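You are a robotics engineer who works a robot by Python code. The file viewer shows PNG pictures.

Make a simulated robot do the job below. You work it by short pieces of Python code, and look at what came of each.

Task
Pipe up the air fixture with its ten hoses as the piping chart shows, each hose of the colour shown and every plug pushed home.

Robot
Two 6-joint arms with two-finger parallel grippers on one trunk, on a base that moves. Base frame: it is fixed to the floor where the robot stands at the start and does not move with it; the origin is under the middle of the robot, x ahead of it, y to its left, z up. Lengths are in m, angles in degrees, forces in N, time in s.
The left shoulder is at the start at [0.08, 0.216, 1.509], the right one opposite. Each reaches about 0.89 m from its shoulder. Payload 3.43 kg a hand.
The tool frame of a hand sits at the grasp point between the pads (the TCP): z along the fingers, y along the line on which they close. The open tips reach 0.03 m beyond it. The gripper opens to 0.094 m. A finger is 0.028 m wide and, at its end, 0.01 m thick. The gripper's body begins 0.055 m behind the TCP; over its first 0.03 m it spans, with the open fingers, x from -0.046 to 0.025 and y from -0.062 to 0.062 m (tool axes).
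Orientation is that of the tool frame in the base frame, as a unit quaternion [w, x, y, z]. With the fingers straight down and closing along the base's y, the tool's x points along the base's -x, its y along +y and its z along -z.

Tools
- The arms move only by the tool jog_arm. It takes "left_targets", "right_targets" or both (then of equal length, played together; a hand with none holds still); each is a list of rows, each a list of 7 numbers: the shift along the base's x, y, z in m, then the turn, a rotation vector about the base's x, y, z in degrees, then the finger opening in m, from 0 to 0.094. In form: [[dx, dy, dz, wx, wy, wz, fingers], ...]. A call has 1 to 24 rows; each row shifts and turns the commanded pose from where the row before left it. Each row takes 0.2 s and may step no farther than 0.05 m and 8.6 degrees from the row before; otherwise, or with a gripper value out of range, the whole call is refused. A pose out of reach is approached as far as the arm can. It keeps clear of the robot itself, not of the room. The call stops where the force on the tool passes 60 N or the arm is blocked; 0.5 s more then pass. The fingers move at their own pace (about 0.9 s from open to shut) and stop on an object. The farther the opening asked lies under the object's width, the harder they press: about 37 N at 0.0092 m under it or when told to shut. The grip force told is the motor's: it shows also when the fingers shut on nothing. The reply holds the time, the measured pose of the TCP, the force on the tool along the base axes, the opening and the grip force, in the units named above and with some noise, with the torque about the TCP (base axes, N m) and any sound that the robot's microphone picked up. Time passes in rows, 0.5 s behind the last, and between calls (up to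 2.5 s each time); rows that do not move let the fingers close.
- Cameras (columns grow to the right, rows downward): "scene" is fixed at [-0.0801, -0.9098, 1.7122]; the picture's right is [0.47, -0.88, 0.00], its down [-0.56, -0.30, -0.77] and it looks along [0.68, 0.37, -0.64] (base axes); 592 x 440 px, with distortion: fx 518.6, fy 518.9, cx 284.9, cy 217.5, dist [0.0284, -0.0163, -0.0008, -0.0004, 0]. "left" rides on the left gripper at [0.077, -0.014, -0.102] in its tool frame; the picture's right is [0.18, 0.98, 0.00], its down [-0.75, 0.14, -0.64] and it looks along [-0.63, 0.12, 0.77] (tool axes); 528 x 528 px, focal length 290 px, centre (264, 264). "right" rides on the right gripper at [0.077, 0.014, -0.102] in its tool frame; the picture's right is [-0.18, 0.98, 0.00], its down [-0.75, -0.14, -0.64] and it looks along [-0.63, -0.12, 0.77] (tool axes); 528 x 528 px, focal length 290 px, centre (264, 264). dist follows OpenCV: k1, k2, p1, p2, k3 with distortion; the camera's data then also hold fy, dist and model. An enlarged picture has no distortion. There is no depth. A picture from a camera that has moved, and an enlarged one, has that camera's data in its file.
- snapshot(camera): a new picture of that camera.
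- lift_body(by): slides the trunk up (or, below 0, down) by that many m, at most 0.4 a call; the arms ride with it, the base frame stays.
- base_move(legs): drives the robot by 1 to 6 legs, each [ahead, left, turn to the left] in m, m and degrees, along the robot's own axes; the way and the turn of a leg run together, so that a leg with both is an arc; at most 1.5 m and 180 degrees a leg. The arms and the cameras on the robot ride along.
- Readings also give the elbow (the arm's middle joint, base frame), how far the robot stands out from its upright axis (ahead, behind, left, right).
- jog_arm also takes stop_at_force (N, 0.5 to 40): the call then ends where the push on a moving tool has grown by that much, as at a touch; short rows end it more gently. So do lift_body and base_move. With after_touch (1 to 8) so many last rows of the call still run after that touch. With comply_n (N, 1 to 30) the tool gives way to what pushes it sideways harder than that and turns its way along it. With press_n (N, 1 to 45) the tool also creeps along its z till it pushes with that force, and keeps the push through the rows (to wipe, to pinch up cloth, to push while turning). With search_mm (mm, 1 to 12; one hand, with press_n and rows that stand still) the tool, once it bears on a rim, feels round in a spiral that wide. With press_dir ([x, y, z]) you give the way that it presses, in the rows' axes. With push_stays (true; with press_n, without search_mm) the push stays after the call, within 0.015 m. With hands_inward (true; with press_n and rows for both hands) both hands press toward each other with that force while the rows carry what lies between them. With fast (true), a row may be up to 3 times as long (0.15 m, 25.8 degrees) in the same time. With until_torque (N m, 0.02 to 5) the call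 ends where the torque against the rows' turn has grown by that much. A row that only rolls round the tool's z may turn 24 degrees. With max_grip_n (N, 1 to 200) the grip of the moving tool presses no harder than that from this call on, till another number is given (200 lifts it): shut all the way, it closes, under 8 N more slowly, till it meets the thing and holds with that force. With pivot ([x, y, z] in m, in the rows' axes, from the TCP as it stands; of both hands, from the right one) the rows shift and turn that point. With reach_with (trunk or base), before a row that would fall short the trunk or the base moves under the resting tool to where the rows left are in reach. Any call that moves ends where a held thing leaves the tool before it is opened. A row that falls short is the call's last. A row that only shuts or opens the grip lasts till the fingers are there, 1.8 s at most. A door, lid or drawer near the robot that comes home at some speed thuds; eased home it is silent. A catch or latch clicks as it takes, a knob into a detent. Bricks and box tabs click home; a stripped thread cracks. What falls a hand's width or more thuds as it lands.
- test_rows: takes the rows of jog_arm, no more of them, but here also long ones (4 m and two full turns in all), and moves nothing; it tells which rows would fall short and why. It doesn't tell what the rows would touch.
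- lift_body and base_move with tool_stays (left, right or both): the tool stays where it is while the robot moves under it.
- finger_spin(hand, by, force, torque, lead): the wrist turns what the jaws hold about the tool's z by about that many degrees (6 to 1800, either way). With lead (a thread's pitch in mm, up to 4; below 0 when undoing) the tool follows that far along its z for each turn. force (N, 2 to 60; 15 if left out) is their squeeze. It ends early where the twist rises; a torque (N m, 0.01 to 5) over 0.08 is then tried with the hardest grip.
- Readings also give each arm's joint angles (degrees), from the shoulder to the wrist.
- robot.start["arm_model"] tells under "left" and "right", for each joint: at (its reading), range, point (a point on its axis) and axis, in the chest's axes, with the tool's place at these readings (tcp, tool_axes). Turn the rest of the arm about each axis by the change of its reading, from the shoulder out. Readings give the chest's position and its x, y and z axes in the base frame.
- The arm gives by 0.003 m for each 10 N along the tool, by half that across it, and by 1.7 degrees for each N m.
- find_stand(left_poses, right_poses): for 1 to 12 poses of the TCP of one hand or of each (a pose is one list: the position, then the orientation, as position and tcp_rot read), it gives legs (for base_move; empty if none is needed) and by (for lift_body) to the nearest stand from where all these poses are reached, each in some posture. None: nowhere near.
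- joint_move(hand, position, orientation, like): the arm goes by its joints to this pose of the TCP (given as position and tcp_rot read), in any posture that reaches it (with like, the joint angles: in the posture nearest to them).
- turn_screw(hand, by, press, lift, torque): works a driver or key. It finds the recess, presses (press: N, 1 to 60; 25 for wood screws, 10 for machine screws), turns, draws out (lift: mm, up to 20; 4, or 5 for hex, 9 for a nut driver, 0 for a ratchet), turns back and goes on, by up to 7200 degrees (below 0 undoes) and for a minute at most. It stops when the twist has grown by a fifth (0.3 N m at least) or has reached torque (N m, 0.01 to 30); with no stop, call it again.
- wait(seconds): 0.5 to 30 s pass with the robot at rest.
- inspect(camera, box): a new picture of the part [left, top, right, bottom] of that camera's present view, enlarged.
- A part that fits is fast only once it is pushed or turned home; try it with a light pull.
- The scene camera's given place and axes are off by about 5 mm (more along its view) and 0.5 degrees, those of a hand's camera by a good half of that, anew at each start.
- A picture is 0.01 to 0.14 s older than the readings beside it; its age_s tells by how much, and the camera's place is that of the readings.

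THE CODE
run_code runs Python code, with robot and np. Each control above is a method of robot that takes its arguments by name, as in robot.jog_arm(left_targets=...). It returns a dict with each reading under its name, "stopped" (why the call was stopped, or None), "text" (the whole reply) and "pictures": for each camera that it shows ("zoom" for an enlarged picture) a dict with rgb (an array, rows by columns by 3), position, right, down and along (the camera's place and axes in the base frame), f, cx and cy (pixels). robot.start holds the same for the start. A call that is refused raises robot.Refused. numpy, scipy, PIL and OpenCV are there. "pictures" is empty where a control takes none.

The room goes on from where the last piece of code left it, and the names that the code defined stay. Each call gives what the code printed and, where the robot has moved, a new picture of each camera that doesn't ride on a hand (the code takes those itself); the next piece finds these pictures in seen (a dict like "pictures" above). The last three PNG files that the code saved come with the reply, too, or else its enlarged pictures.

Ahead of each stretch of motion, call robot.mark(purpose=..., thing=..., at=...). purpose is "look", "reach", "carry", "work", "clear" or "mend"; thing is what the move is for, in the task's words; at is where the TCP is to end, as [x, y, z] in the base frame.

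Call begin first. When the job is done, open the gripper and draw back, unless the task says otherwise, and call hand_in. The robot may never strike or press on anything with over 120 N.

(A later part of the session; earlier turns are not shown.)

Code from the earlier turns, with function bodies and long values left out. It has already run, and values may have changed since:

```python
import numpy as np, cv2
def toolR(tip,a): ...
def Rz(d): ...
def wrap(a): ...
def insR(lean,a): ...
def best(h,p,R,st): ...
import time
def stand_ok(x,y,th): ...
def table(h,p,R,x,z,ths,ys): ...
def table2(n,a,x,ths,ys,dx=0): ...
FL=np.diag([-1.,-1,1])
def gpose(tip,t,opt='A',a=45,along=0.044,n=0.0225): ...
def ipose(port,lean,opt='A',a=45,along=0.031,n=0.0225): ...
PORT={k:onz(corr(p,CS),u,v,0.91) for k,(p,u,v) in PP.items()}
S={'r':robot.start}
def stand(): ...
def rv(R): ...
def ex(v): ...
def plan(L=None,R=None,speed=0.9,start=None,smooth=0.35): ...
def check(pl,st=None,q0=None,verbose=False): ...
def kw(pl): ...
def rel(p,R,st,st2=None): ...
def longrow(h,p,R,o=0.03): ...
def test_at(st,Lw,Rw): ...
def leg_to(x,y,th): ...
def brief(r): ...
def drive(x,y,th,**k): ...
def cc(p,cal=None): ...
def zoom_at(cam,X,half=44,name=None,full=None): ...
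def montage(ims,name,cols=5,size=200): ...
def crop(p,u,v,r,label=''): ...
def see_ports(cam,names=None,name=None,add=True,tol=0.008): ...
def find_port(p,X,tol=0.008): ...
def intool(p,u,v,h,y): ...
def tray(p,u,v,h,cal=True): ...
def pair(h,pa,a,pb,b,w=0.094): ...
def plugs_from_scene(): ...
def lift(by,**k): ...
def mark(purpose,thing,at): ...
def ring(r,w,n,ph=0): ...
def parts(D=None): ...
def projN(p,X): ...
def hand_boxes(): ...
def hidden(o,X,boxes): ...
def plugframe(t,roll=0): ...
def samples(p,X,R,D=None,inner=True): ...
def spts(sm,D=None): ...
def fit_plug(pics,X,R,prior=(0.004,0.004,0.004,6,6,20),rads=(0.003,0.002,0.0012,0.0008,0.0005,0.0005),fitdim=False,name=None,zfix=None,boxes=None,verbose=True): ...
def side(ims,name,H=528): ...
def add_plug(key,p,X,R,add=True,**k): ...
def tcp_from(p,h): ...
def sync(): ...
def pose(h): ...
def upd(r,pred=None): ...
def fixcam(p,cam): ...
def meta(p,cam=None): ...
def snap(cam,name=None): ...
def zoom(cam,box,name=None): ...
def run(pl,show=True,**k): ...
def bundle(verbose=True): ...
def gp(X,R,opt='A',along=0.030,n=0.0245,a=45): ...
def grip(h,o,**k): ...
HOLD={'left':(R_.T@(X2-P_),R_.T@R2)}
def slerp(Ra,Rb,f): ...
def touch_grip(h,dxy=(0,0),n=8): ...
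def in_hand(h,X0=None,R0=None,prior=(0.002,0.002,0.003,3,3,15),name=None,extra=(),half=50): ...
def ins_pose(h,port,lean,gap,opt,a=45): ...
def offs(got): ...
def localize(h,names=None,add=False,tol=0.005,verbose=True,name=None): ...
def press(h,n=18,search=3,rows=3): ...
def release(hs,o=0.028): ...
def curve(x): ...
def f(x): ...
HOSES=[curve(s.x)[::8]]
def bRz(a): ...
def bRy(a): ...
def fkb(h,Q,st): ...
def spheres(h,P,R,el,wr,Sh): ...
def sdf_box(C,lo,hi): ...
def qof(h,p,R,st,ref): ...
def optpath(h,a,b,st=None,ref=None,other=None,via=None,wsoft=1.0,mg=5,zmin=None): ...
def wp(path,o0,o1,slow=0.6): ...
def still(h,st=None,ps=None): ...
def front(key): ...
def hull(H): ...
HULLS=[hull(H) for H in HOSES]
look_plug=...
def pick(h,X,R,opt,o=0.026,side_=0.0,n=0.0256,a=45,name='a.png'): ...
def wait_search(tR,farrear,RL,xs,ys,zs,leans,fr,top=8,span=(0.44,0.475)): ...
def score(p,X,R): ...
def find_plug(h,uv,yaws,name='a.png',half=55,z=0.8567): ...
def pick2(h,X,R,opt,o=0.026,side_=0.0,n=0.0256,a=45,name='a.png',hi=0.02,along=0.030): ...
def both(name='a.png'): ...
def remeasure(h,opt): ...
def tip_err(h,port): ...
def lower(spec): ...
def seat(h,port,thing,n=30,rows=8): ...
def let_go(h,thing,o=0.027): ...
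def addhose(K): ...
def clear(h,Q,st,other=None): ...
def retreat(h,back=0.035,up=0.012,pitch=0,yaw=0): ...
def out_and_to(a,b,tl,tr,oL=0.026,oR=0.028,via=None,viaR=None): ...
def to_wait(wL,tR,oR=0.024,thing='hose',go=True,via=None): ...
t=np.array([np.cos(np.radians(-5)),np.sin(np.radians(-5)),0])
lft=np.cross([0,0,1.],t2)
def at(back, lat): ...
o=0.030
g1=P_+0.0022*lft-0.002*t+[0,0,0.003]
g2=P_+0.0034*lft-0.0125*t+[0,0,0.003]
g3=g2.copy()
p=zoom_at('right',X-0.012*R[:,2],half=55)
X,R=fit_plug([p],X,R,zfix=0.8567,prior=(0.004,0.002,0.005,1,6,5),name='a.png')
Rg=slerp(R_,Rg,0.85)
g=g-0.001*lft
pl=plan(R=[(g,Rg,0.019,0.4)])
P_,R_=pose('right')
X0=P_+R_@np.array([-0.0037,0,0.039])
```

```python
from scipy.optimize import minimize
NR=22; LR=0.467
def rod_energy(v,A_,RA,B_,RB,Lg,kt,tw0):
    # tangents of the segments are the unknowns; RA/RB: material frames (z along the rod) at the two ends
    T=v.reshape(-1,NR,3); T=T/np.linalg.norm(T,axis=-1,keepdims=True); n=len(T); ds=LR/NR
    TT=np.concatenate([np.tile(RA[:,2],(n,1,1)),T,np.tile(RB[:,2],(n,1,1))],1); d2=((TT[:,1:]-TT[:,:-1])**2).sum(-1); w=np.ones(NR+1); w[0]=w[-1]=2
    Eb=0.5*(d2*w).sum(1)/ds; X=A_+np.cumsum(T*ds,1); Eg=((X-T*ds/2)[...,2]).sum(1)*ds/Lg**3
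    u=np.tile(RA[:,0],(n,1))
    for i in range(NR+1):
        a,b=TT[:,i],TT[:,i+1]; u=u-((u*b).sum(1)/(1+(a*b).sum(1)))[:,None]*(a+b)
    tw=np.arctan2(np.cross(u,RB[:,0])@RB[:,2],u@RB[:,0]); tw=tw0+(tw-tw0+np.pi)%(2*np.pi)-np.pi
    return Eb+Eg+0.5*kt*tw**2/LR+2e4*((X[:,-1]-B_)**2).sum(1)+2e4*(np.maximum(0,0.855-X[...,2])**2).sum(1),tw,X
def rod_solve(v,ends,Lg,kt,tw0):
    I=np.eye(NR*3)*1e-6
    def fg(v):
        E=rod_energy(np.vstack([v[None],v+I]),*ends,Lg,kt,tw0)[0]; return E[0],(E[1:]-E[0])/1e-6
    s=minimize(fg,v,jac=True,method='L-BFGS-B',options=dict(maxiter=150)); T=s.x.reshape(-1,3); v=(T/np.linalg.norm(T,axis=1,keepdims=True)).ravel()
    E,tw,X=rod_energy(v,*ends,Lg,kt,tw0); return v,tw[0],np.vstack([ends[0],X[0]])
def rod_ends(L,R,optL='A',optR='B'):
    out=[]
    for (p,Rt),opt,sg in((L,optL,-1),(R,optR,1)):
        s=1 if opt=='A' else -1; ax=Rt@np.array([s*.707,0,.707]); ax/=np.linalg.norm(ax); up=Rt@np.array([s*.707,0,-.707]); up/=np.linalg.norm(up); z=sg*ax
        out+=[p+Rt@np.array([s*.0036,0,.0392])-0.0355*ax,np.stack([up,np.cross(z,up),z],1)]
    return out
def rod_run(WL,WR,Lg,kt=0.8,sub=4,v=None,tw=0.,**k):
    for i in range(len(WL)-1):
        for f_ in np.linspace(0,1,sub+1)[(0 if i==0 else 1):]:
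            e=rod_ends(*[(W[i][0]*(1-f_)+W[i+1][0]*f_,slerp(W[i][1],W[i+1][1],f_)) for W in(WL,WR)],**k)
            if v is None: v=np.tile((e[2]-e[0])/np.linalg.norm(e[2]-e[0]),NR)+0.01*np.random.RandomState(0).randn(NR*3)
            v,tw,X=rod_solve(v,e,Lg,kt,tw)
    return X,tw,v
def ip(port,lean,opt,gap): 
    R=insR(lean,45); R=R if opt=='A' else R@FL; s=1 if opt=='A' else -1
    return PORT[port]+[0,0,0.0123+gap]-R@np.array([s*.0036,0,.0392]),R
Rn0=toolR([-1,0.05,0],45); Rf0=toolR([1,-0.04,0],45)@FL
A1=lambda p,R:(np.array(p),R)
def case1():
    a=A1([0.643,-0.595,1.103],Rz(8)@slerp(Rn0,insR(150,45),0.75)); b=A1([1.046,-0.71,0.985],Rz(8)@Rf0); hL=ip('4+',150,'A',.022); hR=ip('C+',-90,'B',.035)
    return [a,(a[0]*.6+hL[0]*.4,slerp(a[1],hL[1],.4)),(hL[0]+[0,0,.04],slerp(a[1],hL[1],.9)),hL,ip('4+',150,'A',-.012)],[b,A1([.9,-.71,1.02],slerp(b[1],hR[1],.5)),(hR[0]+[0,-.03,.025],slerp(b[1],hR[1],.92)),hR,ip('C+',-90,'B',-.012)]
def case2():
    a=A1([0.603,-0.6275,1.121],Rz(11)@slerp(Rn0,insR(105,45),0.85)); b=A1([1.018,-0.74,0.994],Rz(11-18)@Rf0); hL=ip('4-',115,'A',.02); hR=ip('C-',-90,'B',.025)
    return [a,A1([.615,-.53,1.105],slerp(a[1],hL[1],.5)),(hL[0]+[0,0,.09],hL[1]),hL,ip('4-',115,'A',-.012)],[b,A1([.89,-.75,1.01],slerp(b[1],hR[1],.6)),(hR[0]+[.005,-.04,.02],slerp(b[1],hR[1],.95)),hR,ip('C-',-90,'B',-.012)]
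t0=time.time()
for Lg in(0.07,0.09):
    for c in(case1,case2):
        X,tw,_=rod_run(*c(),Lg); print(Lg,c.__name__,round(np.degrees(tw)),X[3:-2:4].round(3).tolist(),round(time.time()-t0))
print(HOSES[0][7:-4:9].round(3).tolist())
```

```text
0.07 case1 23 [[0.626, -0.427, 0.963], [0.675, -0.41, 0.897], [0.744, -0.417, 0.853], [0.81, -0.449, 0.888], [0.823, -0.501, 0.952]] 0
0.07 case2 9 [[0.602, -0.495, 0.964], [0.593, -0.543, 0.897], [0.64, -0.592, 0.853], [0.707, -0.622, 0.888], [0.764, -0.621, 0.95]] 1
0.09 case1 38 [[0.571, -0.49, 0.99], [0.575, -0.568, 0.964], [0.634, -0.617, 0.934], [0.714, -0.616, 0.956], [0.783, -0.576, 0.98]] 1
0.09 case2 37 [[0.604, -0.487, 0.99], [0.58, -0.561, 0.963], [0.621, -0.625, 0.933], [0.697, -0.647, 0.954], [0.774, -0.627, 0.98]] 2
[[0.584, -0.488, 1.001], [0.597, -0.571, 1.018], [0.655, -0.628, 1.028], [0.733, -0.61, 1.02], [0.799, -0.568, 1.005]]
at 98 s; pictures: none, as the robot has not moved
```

```python
for Lg in(0.105,0.115,0.125):
  for kt in (0.3,0.8):
    for c in(case1,case2):
        X,tw,_=rod_run(*c(),Lg,kt=kt,sub=6); print(Lg,kt,c.__name__,round(np.degrees(tw)),X[3:-2:4].round(3).tolist())
print(HOSES[0][7:-4:9].round(3).tolist())
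```

```text
0.105 0.3 case1 70 [[0.58, -0.471, 1.008], [0.598, -0.537, 1.055], [0.66, -0.592, 1.066], [0.741, -0.597, 1.05], [0.802, -0.565, 1.002]]
0.105 0.3 case2 70 [[0.618, -0.472, 1.007], [0.611, -0.541, 1.053], [0.651, -0.613, 1.063], [0.728, -0.639, 1.048], [0.795, -0.622, 1.002]]
0.105 0.8 case1 66 [[0.578, -0.471, 1.007], [0.593, -0.539, 1.053], [0.654, -0.594, 1.06], [0.736, -0.598, 1.045], [0.8, -0.566, 1.001]]
0.105 0.8 case2 65 [[0.616, -0.471, 1.007], [0.605, -0.54, 1.051], [0.645, -0.613, 1.058], [0.722, -0.638, 1.042], [0.793, -0.622, 1.001]]
0.115 0.3 case1 74 [[0.588, -0.453, 1.011], [0.628, -0.47, 1.082], [0.701, -0.502, 1.11], [0.772, -0.532, 1.08], [0.811, -0.549, 1.008]]
0.115 0.3 case2 74 [[0.632, -0.456, 1.012], [0.663, -0.483, 1.085], [0.722, -0.534, 1.114], [0.78, -0.584, 1.082], [0.81, -0.608, 1.008]]
0.115 0.8 case1 73 [[0.588, -0.453, 1.011], [0.628, -0.471, 1.082], [0.7, -0.503, 1.11], [0.771, -0.534, 1.08], [0.811, -0.549, 1.008]]
0.115 0.8 case2 73 [[0.632, -0.456, 1.012], [0.663, -0.482, 1.085], [0.721, -0.534, 1.114], [0.779, -0.585, 1.082], [0.809, -0.609, 1.008]]
0.125 0.3 case1 74 [[0.588, -0.453, 1.011], [0.628, -0.47, 1.083], [0.7, -0.501, 1.111], [0.772, -0.532, 1.081], [0.811, -0.548, 1.009]]
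0.125 0.3 case2 74 [[0.632, -0.456, 1.012], [0.663, -0.482, 1.085], [0.722, -0.533, 1.115], [0.78, -0.583, 1.083], [0.81, -0.608, 1.009]]
0.125 0.8 case1 73 [[0.588, -0.453, 1.011], [0.629, -0.47, 1.083], [0.7, -0.502, 1.111], [0.771, -0.533, 1.081], [0.81, -0.549, 1.009]]
0.125 0.8 case2 73 [[0.632, -0.456, 1.012], [0.663, -0.482, 1.085], [0.721, -0.533, 1.115], [0.779, -0.584, 1.083], [0.809, -0.608, 1.009]]
[[0.584, -0.488, 1.001], [0.597, -0.571, 1.018], [0.655, -0.628, 1.028], [0.733, -0.61, 1.02], [0.799, -0.568, 1.005]]
at 98 s; pictures: none, as the robot has not moved
```

```python
def tilt(ps,az,deg,h):
    "tilt the plug's top toward azimuth az, about the plug's front face"
    p,R=ps; d=np.array([np.cos(np.radians(az)),np.sin(np.radians(az)),0]); M=ex(np.cross([0,0,1.],d)*np.radians(deg)); c=p+R@HOLD[h][0]
    return c+M@(p-c),M@R
def up(ps,dz,dxy=(0,0)): return ps[0]+[dxy[0],dxy[1],dz],ps[1]
stI=(0.22,-0.48,0,1.50); st1=stand()[:3]+(1.50,)
hL=ins_pose('left','2+',160,0.02,'A'); hR=ins_pose('right','D+',-90,0.022,'B')
pL,RL=pose('left'); pR,RR=pose('right'); dz=1.5-stand()[3]
a0=rel(pL+[0,0,dz],RL,st1,stI); b0=rel(pR+[0,0,dz],RR,st1,stI)
for bias in(0,12,20):
    aL=tilt(up(hL,0.07),35,bias,'left'); aR=tilt(up(hR,0.085),35,bias,'right')
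    mL=(np.array([0.57,-0.43,1.10]),slerp(a0[1],aL[1],0.6)); mR=(np.array([0.76,-0.63,1.09]),slerp(b0[1],aR[1],0.85))
    X,tw,_=rod_run([a0,mL,aL,hL,up(hL,-0.032)],[b0,mR,aR,hR,up(hR,-0.034)],0.10,sub=6); print(bias,round(np.degrees(tw)),X[3:-2:4].round(3).tolist())
    print([round(best('left',*x,stI)) for x in(mL,aL,hL)],[round(best('right',*x,stI)) for x in(mR,aR,hR)])
```

```text
0 -2 [[0.565, -0.376, 1.001], [0.527, -0.448, 1.019], [0.541, -0.529, 1.015], [0.613, -0.57, 1.016], [0.693, -0.559, 0.996]]
[7, 13, 26] [3, 10, 21]
12 2 [[0.614, -0.342, 1.001], [0.695, -0.331, 1.017], [0.766, -0.372, 1.011], [0.781, -0.453, 1.012], [0.742, -0.525, 0.994]]
[7, 13, 26] [-3, 3, 21]
20 2 [[0.614, -0.342, 1.001], [0.695, -0.331, 1.017], [0.766, -0.372, 1.011], [0.781, -0.453, 1.012], [0.742, -0.525, 0.994]]
[8, 14, 26] [-7, -1, 21]
at 98 s; pictures: none, as the robot has not moved
```

```python
for bl,br in((20,5),(25,5),(20,0)):
    aL=tilt(up(hL,0.07),35,bl,'left'); aR=tilt(up(hR,0.08),35,br,'right')
    mL=(np.array([0.57,-0.43,1.10]),slerp(a0[1],aL[1],0.6)); mR=(np.array([0.76,-0.63,1.08]),slerp(b0[1],aR[1],0.8))
    for Lg in (0.095,0.103):
        X,tw,_=rod_run([a0,mL,aL,hL,up(hL,-0.032)],[b0,mR,aR,hR,up(hR,-0.034)],Lg,sub=6); print(bl,br,round(np.degrees(tw)),X[3:-2:4].round(3).tolist())
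    print([round(best('left',*x,stI)) for x in(mL,aL,hL)],[round(best('right',*x,stI)) for x in(mR,aR,hR)])
aL=tilt(up(hL,0.07),35,22,'left'); aR=tilt(up(hR,0.08),35,5,'right')
mL=(np.array([0.57,-0.43,1.10]),slerp(a0[1],aL[1],0.6)); mR=(np.array([0.76,-0.63,1.08]),slerp(b0[1],aR[1],0.8))
print(rel(*mL,stI,st1)[0],rel(*mR,stI,st1)[0])
print(test_at(stI,[mL,aL,hL,up(hL,-0.035),up(hL,0.03,(-0.03,0.01))],[mR,aR,hR,up(hR,-0.035),up(hR,0.03)]))
```

```text
20 5 -3 [[0.56, -0.381, 0.995], [0.52, -0.453, 0.989], [0.534, -0.533, 0.973], [0.604, -0.574, 0.986], [0.686, -0.561, 0.989]]
20 5 1 [[0.61, -0.344, 1.004], [0.687, -0.337, 1.036], [0.758, -0.379, 1.038], [0.773, -0.46, 1.031], [0.739, -0.528, 0.998]]
[8, 14, 26] [2, 8, 21]
25 5 2 [[0.62, -0.34, 0.995], [0.702, -0.327, 0.988], [0.771, -0.368, 0.969], [0.786, -0.448, 0.982], [0.746, -0.52, 0.987]]
25 5 1 [[0.61, -0.344, 1.004], [0.687, -0.337, 1.036], [0.758, -0.379, 1.038], [0.773, -0.46, 1.031], [0.739, -0.528, 0.998]]
[8, 15, 26] [2, 8, 21]
20 0 -3 [[0.56, -0.381, 0.995], [0.52, -0.453, 0.989], [0.534, -0.533, 0.973], [0.604, -0.574, 0.986], [0.686, -0.561, 0.989]]
20 0 1 [[0.61, -0.344, 1.004], [0.687, -0.337, 1.036], [0.758, -0.379, 1.038], [0.773, -0.46, 1.031], [0.739, -0.528, 0.998]]
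[8, 14, 26] [4, 11, 21]
[ 0.67319234 -0.55802996  1.1       ] [ 0.83714943 -0.77988143  1.08      ]
every row is in reach
at 98 s; pictures: scene
```

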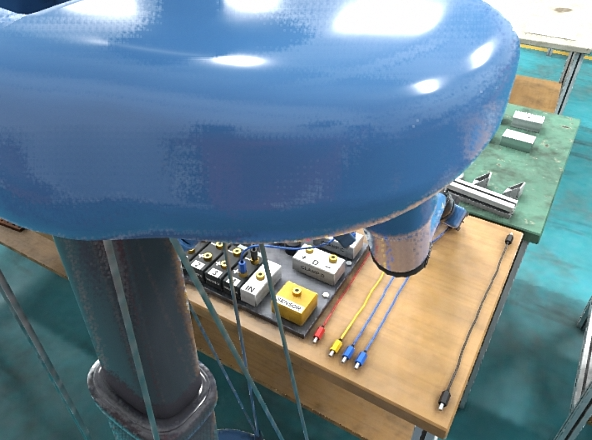

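```python
aL=tilt(up(hL,0.07),35,25,'left'); mL=(np.array([0.57,-0.43,1.10]),slerp(a0[1],aL[1],0.6)); mR=(np.array([0.76,-0.63,1.08]),slerp(b0[1],aR[1],0.72))
mark('carry','blue hose',hR[0])
lift(1.5-stand()[3])
pL,RL=pose('left'); pR,RR=pose('right'); tL=rel(*mL,stI); tR_=rel(*mR,stI)
pl=plan(L=[(pL*.5+tL[0]*.5,slerp(RL,tL[1],.5),0),tL+(0,)],R=[(pR*.5+tR_[0]*.5+[0,-0.01,0.015],slerp(RR,tR_[1],.45),0),tR_+(0,)]); check(pl); t=robot.test_rows(**kw(pl))['text']; print(t)
if 'every row' in t:
    r=run(pl,show=False)
    if not r['stopped']:
        drive(*stI[:3]); both(); zs=zoom('scene',[150,150,390,330],'b.png')
```

```text
t 99.5 stopped None stand [ 0.321 -0.564 -7.06   1.5  ]
   left [0.6466, -0.6409, 1.1177] F [0.3, 0.1, -0.2] T [0.02, -0.02, 0.02] w 0.0144 g 36.6
   right [1.0125, -0.7986, 0.9449] F [-0.4, -0.2, -0.3] T [0.0, 0.0, -0.03] w 0.0144 g 37.6
left 11 rows; margins [10, 10, 9, 9, 9, 8, 8, 8, 8, 8, 8, 8] max jump 2 end q [-22. -20.   0. 139.  15. -86.   2.]
right 11 rows; margins [26, 36, 44, 48, 39, 32, 25, 20, 15, 10, 6, 3] max jump 11 end q [   1.   19.    0.   96.   24. -112.   77.]
arm gap [0.14, 0.15, 0.16, 0.18, 0.19, 0.21, 0.22, 0.23, 0.25, 0.26, 0.28, 0.28]
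every row is in reach
t 104.5 stopped None stand [ 0.219 -0.477  0.029  1.498]
   left [0.57, -0.4269, 1.1013] F [0.1, -0.3, 0.3] T [0.05, 0.01, 0.02] w 0.0144 g 36.9
   right [0.7594, -0.6268, 1.0794] F [-0.2, 0.1, -0.4] T [-0.05, 0.04, -0.02] w 0.0144 g 36.6
at 105 s; pictures: scene, a.png, b.png
```

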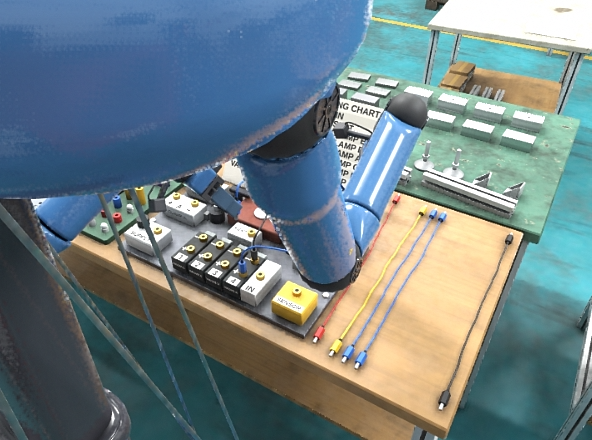

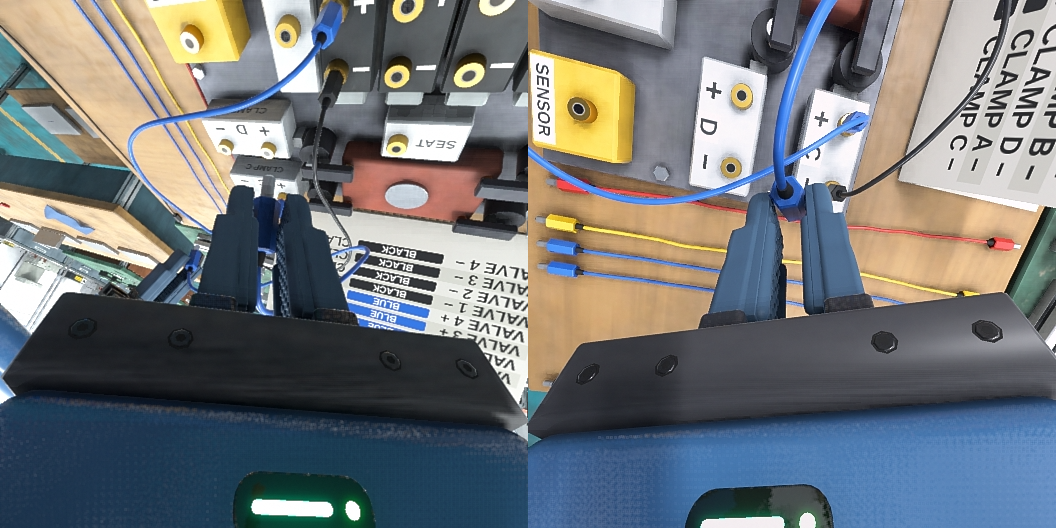

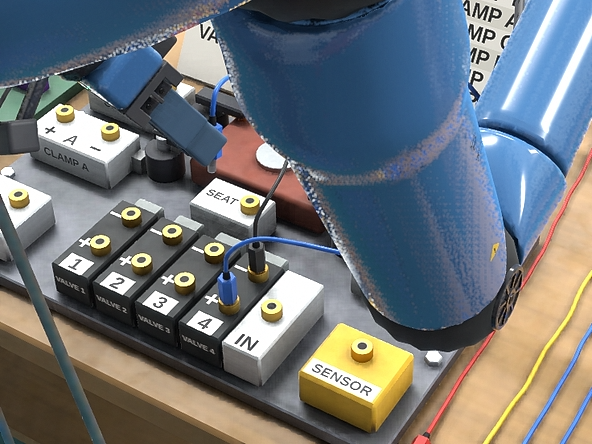

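```python
aL=tilt(up(hL,0.07),35,12,'left'); aR=tilt(up(hR,0.09),35,3,'right')
pl=plan(L=[aL+(0,),hL+(0,0.6)],R=[aR+(0,),hR+(0,0.6)]); check(pl); t=robot.test_rows(**kw(pl))['text']; print(t)
if 'every row' in t:
    r=run(pl); both()
    remeasure('left','A'); v_=S['vis']; remeasure('right','B'); side(v_+S['vis'],'b.png')
```

```text
left 8 rows; margins [8, 8, 9, 10, 12, 14, 17, 21, 26] max jump 8 end q [-15. -36.   0. 121.   5. -40.  -8.]
right 8 rows; margins [3, 3, 3, 5, 6, 9, 13, 17, 21] max jump 6 end q [  3.  11.   0.  81.  45. -94.  90.]
arm gap [0.28, 0.28, 0.27, 0.27, 0.27, 0.27, 0.27, 0.27, 0.27]
every row is in reach
t 107.7 stopped None stand [ 0.222 -0.478  0.023  1.498]
   left [0.5642, -0.3468, 0.9743] F [-0.4, 0.4, -1.1] T [0.06, -0.02, -0.01] w 0.0144 g 36.8
   right [0.717, -0.5691, 0.9771] F [0.5, -0.7, -0.1] T [-0.02, 0.0, 0.0] w 0.0144 g 37.1
  > left joints allow a turn about the tool's z of: [160.0, -180.0]
  > right joints allow a turn about the tool's z of: [80.0, -260.0]
   est left [ 0.5634 -0.3463  0.9743] err [ 0.9 -0.5 -0.4] [ 0.06  0.15 -0.04]
   est right [ 0.7175 -0.5695  0.977 ] err [-0.2  0.8  0.6] [ 0.05  0.17 -0.14]
localize left [0.5 0.1 0.5] [-0.08  0.04  0.03] {'A-': 0.4, '2+': 0.5, '2-': 0.2, 'IN': 0.2}
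fit [ 0.5879 -0.3551  0.9448] axis [-0.016  0.004 -1.   ] shift(plug axes) [0.1 0.1 0. ] [-0.7  0.   0.6] sd [0.05 0.31 0.11] [0.8 0.2 0.9] inl [(125, 0.9)] 
in tool left [ 0.0035 -0.0001  0.0392] axis [0.723 0.    0.691] u [ 0. -1. -0.]
localize right [-1.4 -0.7 -0.3] [-0.03  0.11 -0.03] {'2+': 0.4, '3-': 0.1, 'IN': 0.5, 'SEAT': 1.1, 'SENSOR': 0.3}
fit [ 0.7157 -0.5444  0.9472] axis [-0.014 -0.005 -1.   ] shift(plug axes) [-0.2  0.  -0. ] [-0.3 -0.5 -0. ] sd [0.1  0.13 0.47] [0.3 0.2 0.7] inl [(90, 0.98)] 
in tool right [-0.0025  0.0004  0.0392] axis [-0.708  0.018  0.706] u [ 0.01  1.   -0.01]
at 108 s; pictures: scene, a.png, b.png
```

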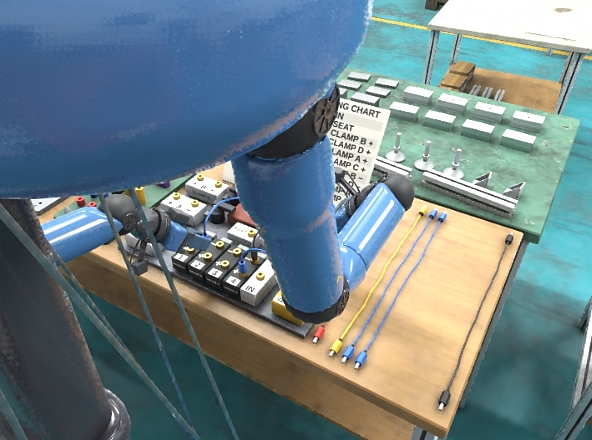

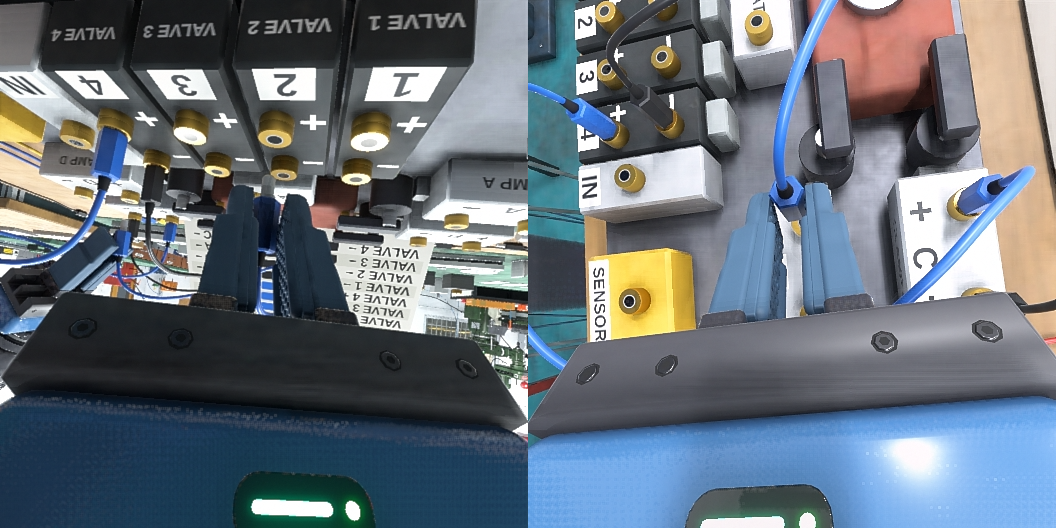

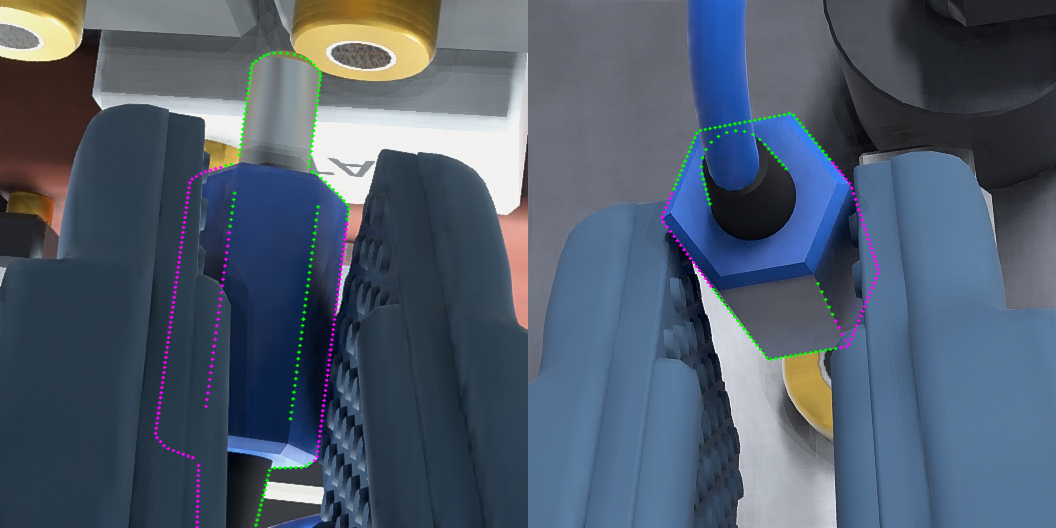

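```python
def insert_both(spec,colour,names):
    mark('carry',colour+' hose',ins_pose('left',spec['left'][0],spec['left'][1],0.002,spec['left'][2])[0])
    r=lower(spec)
    if r['stopped']: return False
    for h in('left','right'):
        if not seat(h,spec[h][0],colour+' hose plug into '+names[h]): return False
        let_go(h,colour+' hose')
    return True
print(insert_both({'left':('2+',160,'A'),'right':('D+',-90,'B')},'blue',{'left':'valve 2+','right':'clamp D+'})); a,b=both()
```

```text
t 109.3 stopped None stand [ 0.223 -0.478  0.017  1.498]
   left [0.5625, -0.3471, 0.9571] F [0.5, -0.1, 0.4] T [0.02, 0.0, 0.0] w 0.0144 g 37.1
   right [0.7199, -0.5713, 0.9555] F [-0.4, 0.2, 0.1] T [-0.02, -0.02, 0.01] w 0.0144 g 36.7
  > left joints allow a turn about the tool's z of: [160.0, -180.0]
  > right joints allow a turn about the tool's z of: [80.0, -250.0]
   est left [ 0.5623 -0.3459  0.9564] err [-0.  -0.2 -0. ] [ 0.12 -0.06 -0.  ]
   est right [ 0.7182 -0.5705  0.9564] err [ 0.7 -0.   0.1] [-0.09 -0.12  0.14]
localize left [0.  0.1 0.1] [ 0.03 -0.02 -0.01] {'3-': 0.5, 'IN': 0.3}
tip err [0.1 0.  2.1]
t 111.1 stopped None stand [ 0.218 -0.48   0.023  1.498]
   left [0.5631, -0.3465, 0.94] F [-1.8, 3.5, 29.7] T [-0.17, -0.68, 0.08] w 0.0145 g 36.8
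   right [0.7176, -0.5709, 0.9557] F [-0.3, 0.1, -0.5] T [-0.03, 0.01, -0.02] w 0.0144 g 37.1
  > left joints allow a turn about the tool's z of: [160.0, -180.0]
  > heard: snap
front-port [ 2.2 -1.5 -1.3] SNAP
t 112.6 stopped None stand [ 0.22  -0.478  0.017  1.498]
   left [0.559, -0.344, 0.9396] F [0.6, 0.7, 0.0] T [0.0, -0.02, 0.01] w 0.0277 g 0.1
   right [0.7192, -0.5709, 0.9551] F [0.0, 0.0, 0.5] T [-0.01, 0.0, -0.03] w 0.0144 g 36.9
  > left joints allow a turn about the tool's z of: [160.0, -180.0]
localize right [-1.1 -0.1  0.1] [0.02 0.02 0.05] {'3-': 0.1, 'IN': 0.3, 'SENSOR': 0.3}
tip err [ 0.8 -0.1  1.9]
t 115.1 stopped None stand [ 0.216 -0.478  0.023  1.5  ]
   left [0.5565, -0.3427, 0.9405] F [-0.1, 0.7, -0.3] T [0.01, -0.02, 0.0] w 0.0277 g 0.1
   right [0.7185, -0.5715, 0.9397] F [-2.3, 1.5, 28.8] T [0.78, 0.03, 0.02] w 0.0144 g 36.6
  > right joints allow a turn about the tool's z of: [90.0, -250.0]
  > heard: snap
front-port [ 1.8  0.4 -0.9] SNAP
t 116.3 stopped None stand [ 0.222 -0.479  0.017  1.499]
   left [0.56, -0.3444, 0.9401] F [-0.1, 1.0, 0.4] T [0.01, 0.0, -0.01] w 0.0277 g 0.0
   right [0.7168, -0.5718, 0.9406] F [0.6, -0.5, -0.5] T [0.03, -0.01, 0.0] w 0.0274 g 0.1
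  > right joints allow a turn about the tool's z of: [80.0, -250.0]
True
at 116 s; pictures: scene, a.png
```

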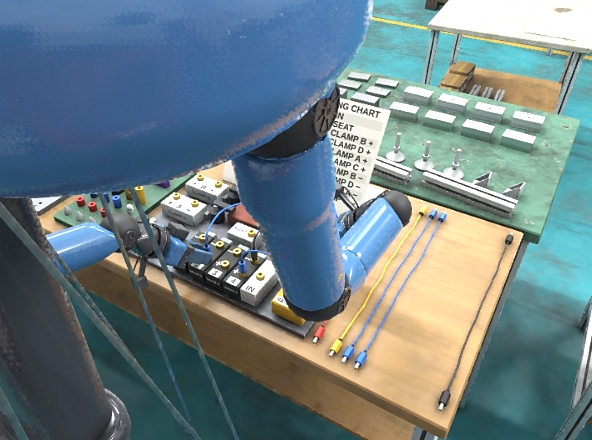

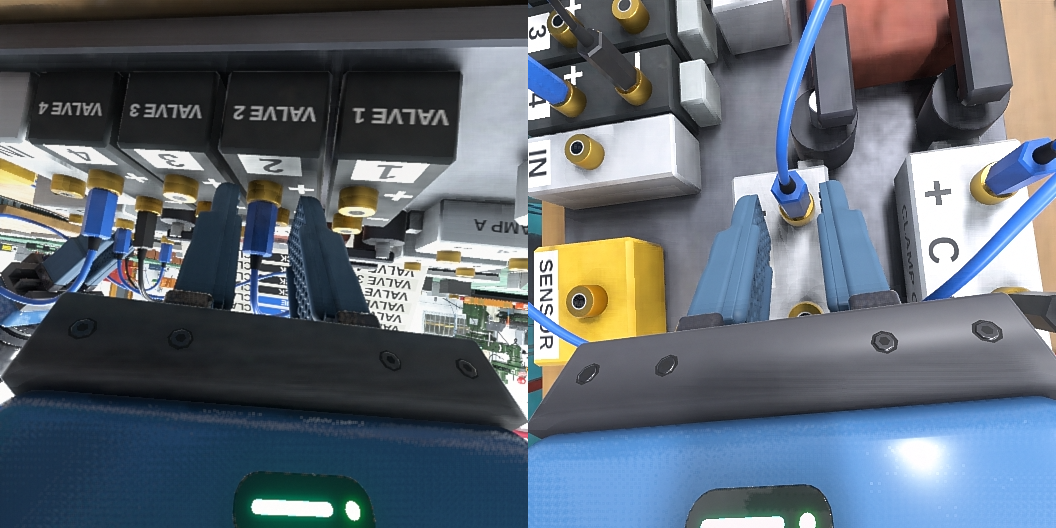

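```python
addhose([[.587,-.354,.948],[.614,-.342,1.001],[.695,-.331,1.025],[.766,-.372,1.03],[.778,-.453,1.025],[.742,-.525,.996],[.717,-.544,.948]])
HOSES[1]=None; addhose([[.628,-.452,.948],[.65,-.44,1.0],[.74,-.41,1.02],[.84,-.45,1.02],[.87,-.53,1.01],[.835,-.595,.99],[.812,-.609,.948]]); del HOSES[1],HULLS[1]
stP=(0.32,-0.575,-20,1.375)
g,Rg=gp(*front('k2n'),n=0.0255); gf,Rgf=gp(*front('k2f'),'B',n=0.0255)
print(best('left',g,Rg,stP),best('right',gf,Rgf,stP),best('right',gf+[0,0,0],Rz(-18)@Rgf,stP))
tl=rel(g+[0,0,0.03],Rg,stP); tr=rel(np.array([0.74,-1.24,0.98]),Rz(-38)@Rgf,stP); print(tl[0],tr[0])
pl=out_and_to(retreat('left',0.035,0.012,pitch=6),retreat('right',0.025,0.06),tl,tr,oL=0.026,via=[(0.5,[0.52,-0.52,1.04],0.05)])
```

```text
14.88252981829703 15.3977459806523 14.654391720051688
[ 0.54568424 -0.72234908  1.0359    ] [ 0.84425864 -0.95986048  1.1037    ]
right clear: hard 0.092 soft -0.029 trunk 0.118 other 1.000 mid [[0.76, -0.69, 1.04], [0.78, -0.76, 1.06], [0.8, -0.81, 1.06], [0.82, -0.86, 1.08], [0.83, -0.91, 1.09]]
left clear: hard 0.039 soft 0.011 trunk 0.041 other 0.028 mid [[0.54, -0.39, 0.99], [0.53, -0.45, 1.01], [0.53, -0.52, 1.02], [0.54, -0.59, 1.02], [0.55, -0.66, 1.02]]
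left 17 rows; margins [30, 29, 25, 22, 20, 19, 19, 20, 19, 13, 9, 6, 5, 5, 5, 7, 8, 9] max jump 11 end q [ -47.   38.    0.   49.   41. -106.   69.]
right 17 rows; margins [26, 21, 17, 13, 10, 8, 7, 8, 9, 12, 15, 19, 23, 28, 34, 39, 44, 48] max jump 8 end q [ 28.  19.   0.  93.   5. -67.  -7.]
arm gap [0.28, 0.29, 0.31, 0.33, 0.35, 0.37, 0.36, 0.33, 0.31, 0.28, 0.26, 0.24, 0.22, 0.2, 0.19, 0.18, 0.17, 0.16]
every row is in reach
[[ 0.56  -0.344  0.94   0.717 -0.571  0.941]
 [ 0.543 -0.34   0.965  0.72  -0.588  0.996]
 [ 0.538 -0.364  0.983  0.742 -0.643  1.031]
 [ 0.535 -0.414  0.999  0.768 -0.718  1.049]
 [ 0.531 -0.472  1.015  0.786 -0.771  1.058]
 [ 0.531 -0.534  1.023  0.802 -0.818  1.066]
 [ 0.537 -0.595  1.022  0.816 -0.865  1.077]
 [ 0.545 -0.655  1.022  0.83  -0.909  1.088]
 [ 0.547 -0.704  1.03   0.841 -0.946  1.099]]
at 116 s; pictures: scene
```

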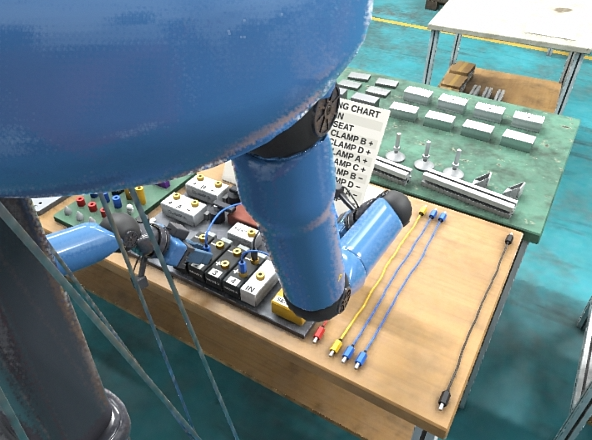

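```python
mark('reach','black hose',g)
r=run(pl,show=False)
if not r['stopped']:
    zs=zoom('scene',[150,150,390,330],'c.png')
    drive(*stP[:3]); lift(stP[3]-stand()[3])
    X,R=look_plug('left',*front('k2n')); print(pose('left')[0],g); w1=snap('left','b.png')
```

```text
t 122.5 stopped None stand [  0.321  -0.578 -20.12    1.498]
   left [0.5398, -0.9184, 1.0356] F [0.0, -0.1, 0.7] T [-0.01, 0.04, -0.03] w 0.0267 g 0.0
   right [0.7395, -1.2442, 1.1016] F [0.2, 0.1, -0.7] T [0.0, -0.02, 0.03] w 0.0275 g 0.0
t 124.6 stopped None stand [  0.319  -0.575 -20.109   1.376]
   left [0.54, -0.9168, 0.9139] F [0.0, 0.1, -0.2] T [0.01, -0.01, -0.01] w 0.0267 g 0.0
   right [0.7379, -1.2407, 0.9798] F [-0.2, 0.8, 0.0] T [0.03, -0.04, -0.03] w 0.0275 g 0.0
fit [ 0.5106 -0.9134  0.8567] axis [-0.999  0.051  0.003] shift(plug axes) [ 0.3 -0.   0.2] [ 0.1  0.1 -0.2] sd [0.03 0.05 0.1 ] [0.5 0.1 0.6] inl [(237, 0.84)] 
[ 0.53977253 -0.91688131  0.91333103] [ 0.54076312 -0.91463405  0.8822    ]
at 125 s; pictures: scene, c.png, a.png, b.png
```

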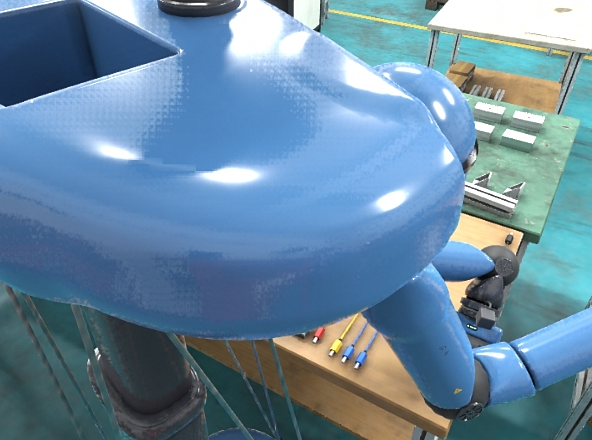

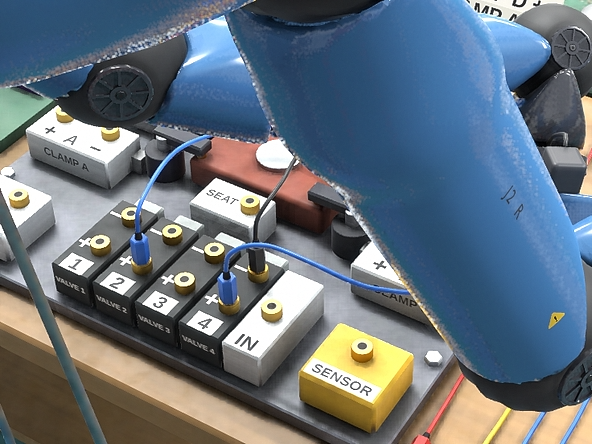

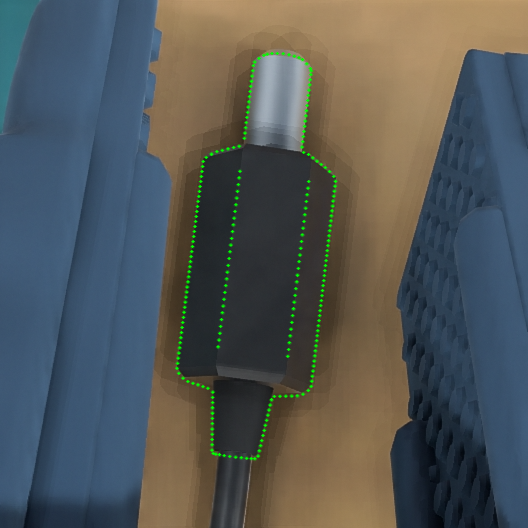

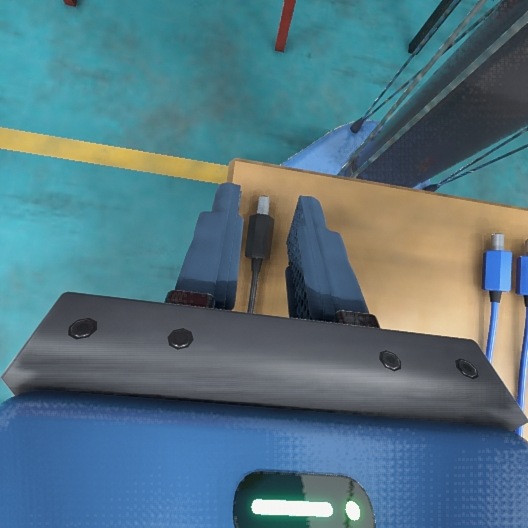

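```python
res_=pick2('left',X,R,'A',name='b.png')
if res_:
    pL,RL=pose('left'); tR=(gf+[-0.02,0.005,0.04],Rz(-12)@Rgf)
    pl=to_wait((np.array([0.625,-0.735,1.01]),slerp(RL,insR(105,45),0.85)),tR,oR=0.026,thing='black hose')
```

```text
t 125.6 stopped None stand [  0.32   -0.576 -20.109   1.376]
   left [0.5402, -0.9144, 0.8833] F [1.1, 0.1, -1.1] T [0.02, 0.03, -0.02] w 0.0267 g 0.0
   right [0.7388, -1.242, 0.9797] F [0.5, 0.0, 0.3] T [0.03, 0.02, -0.02] w 0.0275 g 0.1
  > left joints allow a turn about the tool's z of: [230.0, -100.0]
   est left [ 0.54   -0.9151  0.8822] err [-0.5 -0.1 -0.1] [-0.08  0.03  0.09]
fit [ 0.5101 -0.9133  0.8568] axis [-0.999  0.051  0.002] shift(plug axes) [-0.   0.1  0.5] [ 0.  0. -0.] sd [0.04 0.32 0.1 ] [0.7 0.1 0.5] inl [(255, 0.92)] 
t 126.3 stopped None stand [  0.32   -0.576 -20.109   1.376]
   left [0.5403, -0.9146, 0.883] F [0.5, 0.0, 0.3] T [0.0, -0.01, 0.0] w 0.0147 g 37.3
   right [0.7388, -1.2419, 0.9798] F [-0.4, 0.0, 0.6] T [-0.04, -0.02, 0.01] w 0.0275 g 0.1
  > left joints allow a turn about the tool's z of: [230.0, -100.0]
fit [ 0.5098 -0.9138  0.8569] axis [-0.999  0.043  0.008] shift(plug axes) [0.2 0.1 0.3] [-0.3  0.5  0.4] sd [0.06 0.39 0.12] [1.  0.2 0.8] inl [(127, 0.92)] 
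in tool left [ 0.0035 -0.0001  0.0391] axis [ 0.712 -0.006  0.702] u [-0.   -1.   -0.01]
left clear: hard 0.022 soft 0.019 trunk 0.029 other 1.000 mid [[0.55, -0.91, 0.91], [0.56, -0.89, 0.93], [0.57, -0.86, 0.95], [0.59, -0.82, 0.96], [0.61, -0.78, 0.99]]
right clear: hard 0.049 soft 0.189 trunk 0.172 other 0.040 mid [[0.74, -1.24, 0.98], [0.76, -1.21, 0.97], [0.81, -1.16, 0.96], [0.87, -1.1, 0.94], [0.94, -1.02, 0.93]]
left 13 rows; margins [15, 12, 9, 7, 6, 5, 5, 6, 7, 9, 11, 14, 14, 11] max jump 10 end q [-39.  -8.   0. 136.  10. -96.  -0.]
right 13 rows; margins [48, 48, 47, 47, 48, 49, 51, 53, 55, 55, 50, 45, 40, 35] max jump 5 end q [-11.  33.   0.  60.  -5. -48.   7.]
arm gap [0.18, 0.18, 0.17, 0.16, 0.15, 0.15, 0.15, 0.15, 0.15, 0.15, 0.14, 0.14, 0.14, 0.14]
every row is in reach
t 129.6 stopped None stand [  0.319  -0.576 -20.115   1.375]
   left [0.627, -0.7344, 1.0097] F [-0.3, 0.1, -0.2] T [0.02, -0.03, -0.01] w 0.0147 g 36.8
   right [0.9961, -0.9351, 0.9224] F [-0.3, -0.2, 0.4] T [-0.02, -0.03, -0.02] w 0.0268 g 0.1
  > left joints allow a turn about the tool's z of: [170.0, -170.0]
  > right joints allow a turn about the tool's z of: [160.0, -180.0]
   est left [ 0.6257 -0.7345  1.0095] err [ 0.7  0.5 -0.5] [0.04 0.   0.05]
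   est right [ 0.9968 -0.9343  0.9224] err [-1.2 -0.2  0.2] [ 0.09 -0.05  0.06]
at 130 s; pictures: scene, b.png, a.png
```

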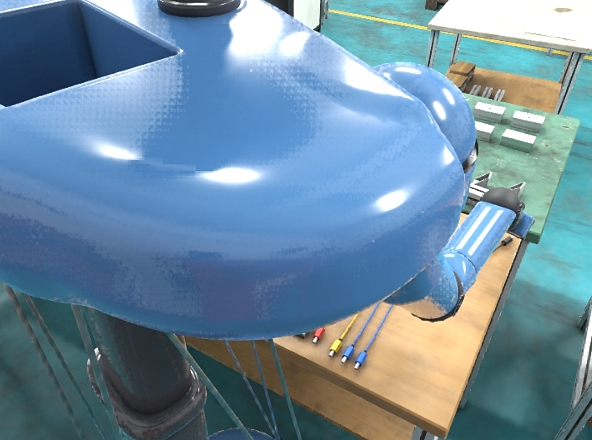

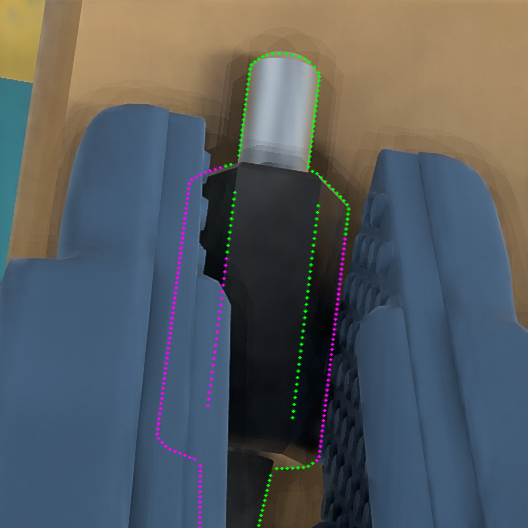

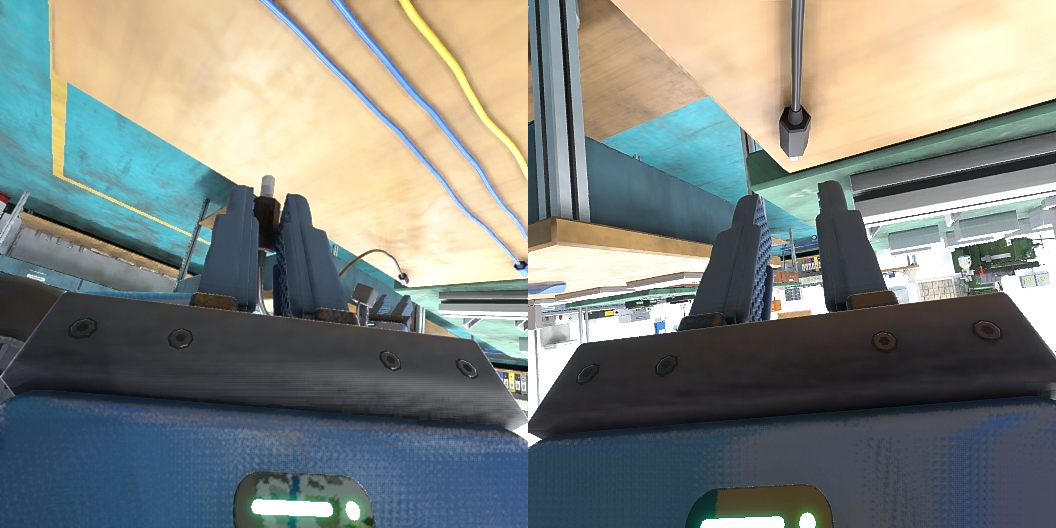

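```python
X,R=find_plug('right',(267,130),(-15,-22),name='b.png')
g,Rg=gp(X,R,'B'); print(g,best('right',g,Rg,stand()))
res_=pick2('right',X,R,'B')
```

```text
[(37.4, -23.6), (37.4, -23.6)]
fit [ 1.0377 -0.9411  0.8567] axis [ 0.916 -0.4   -0.005] shift(plug axes) [-0. -0. -0.] [ 0. -0.  0.] sd [0.05 0.05 0.18] [0.3 0.2 0.6] inl [(160, 0.96)] 
[ 1.01017178 -0.92910731  0.88119576] 17.645740340350297
t 130.7 stopped None stand [  0.319  -0.576 -20.115   1.375]
   left [0.6268, -0.734, 1.0097] F [0.9, -0.2, -0.1] T [0.02, 0.03, 0.0] w 0.0147 g 36.8
   right [1.0099, -0.93, 0.8815] F [-0.5, 0.3, 1.1] T [-0.03, 0.01, -0.02] w 0.0268 g 0.1
  > right joints allow a turn about the tool's z of: [140.0, -200.0]
   est right [ 1.0103 -0.9296  0.8823] err [ 0.2 -0.5  0. ] [ 0.09 -0.02  0.1 ]
fit [ 1.0378 -0.941   0.8566] axis [ 0.914 -0.405 -0.004] shift(plug axes) [ 0.2 -0.1  0.1] [-0.  -0.3  0.2] sd [0.07 0.14 0.63] [0.4 0.2 0.6] inl [(144, 0.89)] 
t 132.1 stopped None stand [  0.32   -0.575 -20.109   1.374]
   left [0.6261, -0.7337, 1.0105] F [0.4, -0.5, -0.1] T [0.0, 0.01, -0.02] w 0.0147 g 36.6
   right [1.0112, -0.9294, 0.8817] F [1.3, 0.0, -0.2] T [-0.01, -0.03, -0.01] w 0.0144 g 37.2
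  > right joints allow a turn about the tool's z of: [140.0, -200.0]
fit [ 1.038  -0.9414  0.8576] axis [ 0.918 -0.396 -0.006] shift(plug axes) [0.2 1.  0.3] [ 0.1  0.2 -0.5] sd [0.13 0.19 0.84] [0.5 0.2 0.8] inl [(93, 0.83)] 
in tool right [-0.0036  0.0002  0.0386] axis [-0.703  0.005  0.711] u [0.01 1.   0.01]
at 132 s; pictures: scene, b.png, a.png
```

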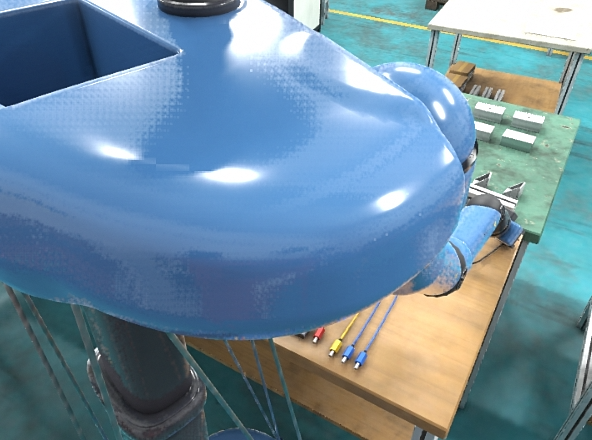

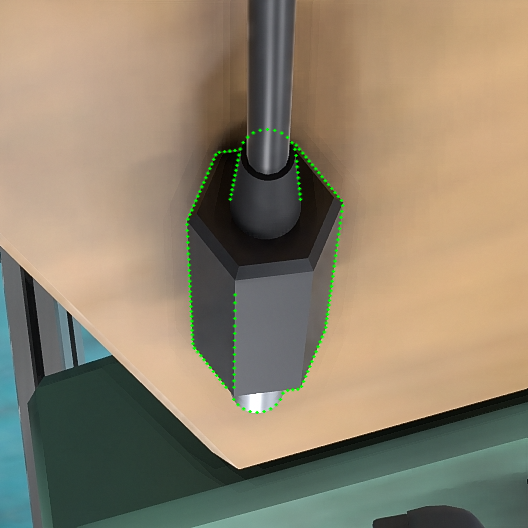

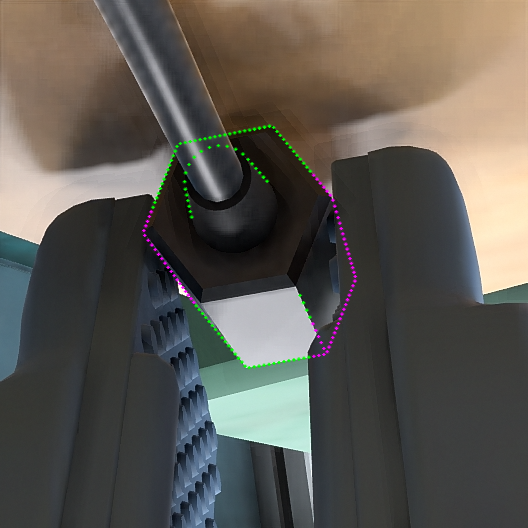

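```python
stI=(0.22,-0.44,0,1.50); st1=stand()[:3]+(1.50,)
hL=ins_pose('left','2-',115,0.016,'A'); hR=ins_pose('right','D-',-90,0.022,'B')
pL,RL=pose('left'); pR,RR=pose('right'); dz=1.5-stand()[3]
a0=rel(pL+[0,0,dz],RL,st1,stI); b0=rel(pR+[0,0,dz],RR,st1,stI); print(a0[0],b0[0])
aL=tilt(up(hL,0.09,(-0.015,0.035)),20,15,'left'); aR=tilt(up(hR,0.09),20,3,'right'); a2L=tilt(up(hL,0.025,(-0.012,0.028)),20,8,'left'); a2R=up(hR,0.04)
mL=(np.array([0.585,-0.39,1.11]),slerp(a0[1],aL[1],0.6)); mR=(np.array([0.76,-0.64,1.085]),slerp(b0[1],aR[1],0.72))
for Lg in (0.095,0.103):
    X,tw,_=rod_run([a0,mL,aL,a2L,hL,up(hL,-0.028)],[b0,mR,aR,a2R,hR,up(hR,-0.034)],Lg,sub=6); print(round(np.degrees(tw)),X[3:-2:4].round(3).tolist())
print([round(best('left',*x,stI)) for x in(mL,aL,a2L,hL)],[round(best('right',*x,stI)) for x in(mR,aR,a2R,hR)])
print(rel(*mL,stI,st1)[0],rel(*mR,stI,st1)[0])
print(test_at(stI,[mL,aL,a2L,hL,up(hL,-0.035),up(hL,0.02,(-0.02,0.04))],[mR,aR,a2R,hR,up(hR,-0.035),up(hR,0.03)]))
```

```text
[ 0.56239372 -0.48421818  1.13498346] [ 0.99089105 -0.53559986  1.00790767]
4 [[0.602, -0.378, 0.996], [0.549, -0.441, 0.991], [0.544, -0.522, 0.975], [0.598, -0.583, 0.987], [0.679, -0.604, 0.989]]
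13 [[0.657, -0.358, 1.005], [0.727, -0.383, 1.041], [0.78, -0.448, 1.047], [0.777, -0.53, 1.038], [0.734, -0.591, 1.0]]
[14, 10, 24, 38] [1, 0, 8, 13]
[ 0.6794395  -0.65334016  1.11      ] [ 0.75781766 -0.94826704  1.085     ]
every row is in reach
at 132 s; pictures: scene
```

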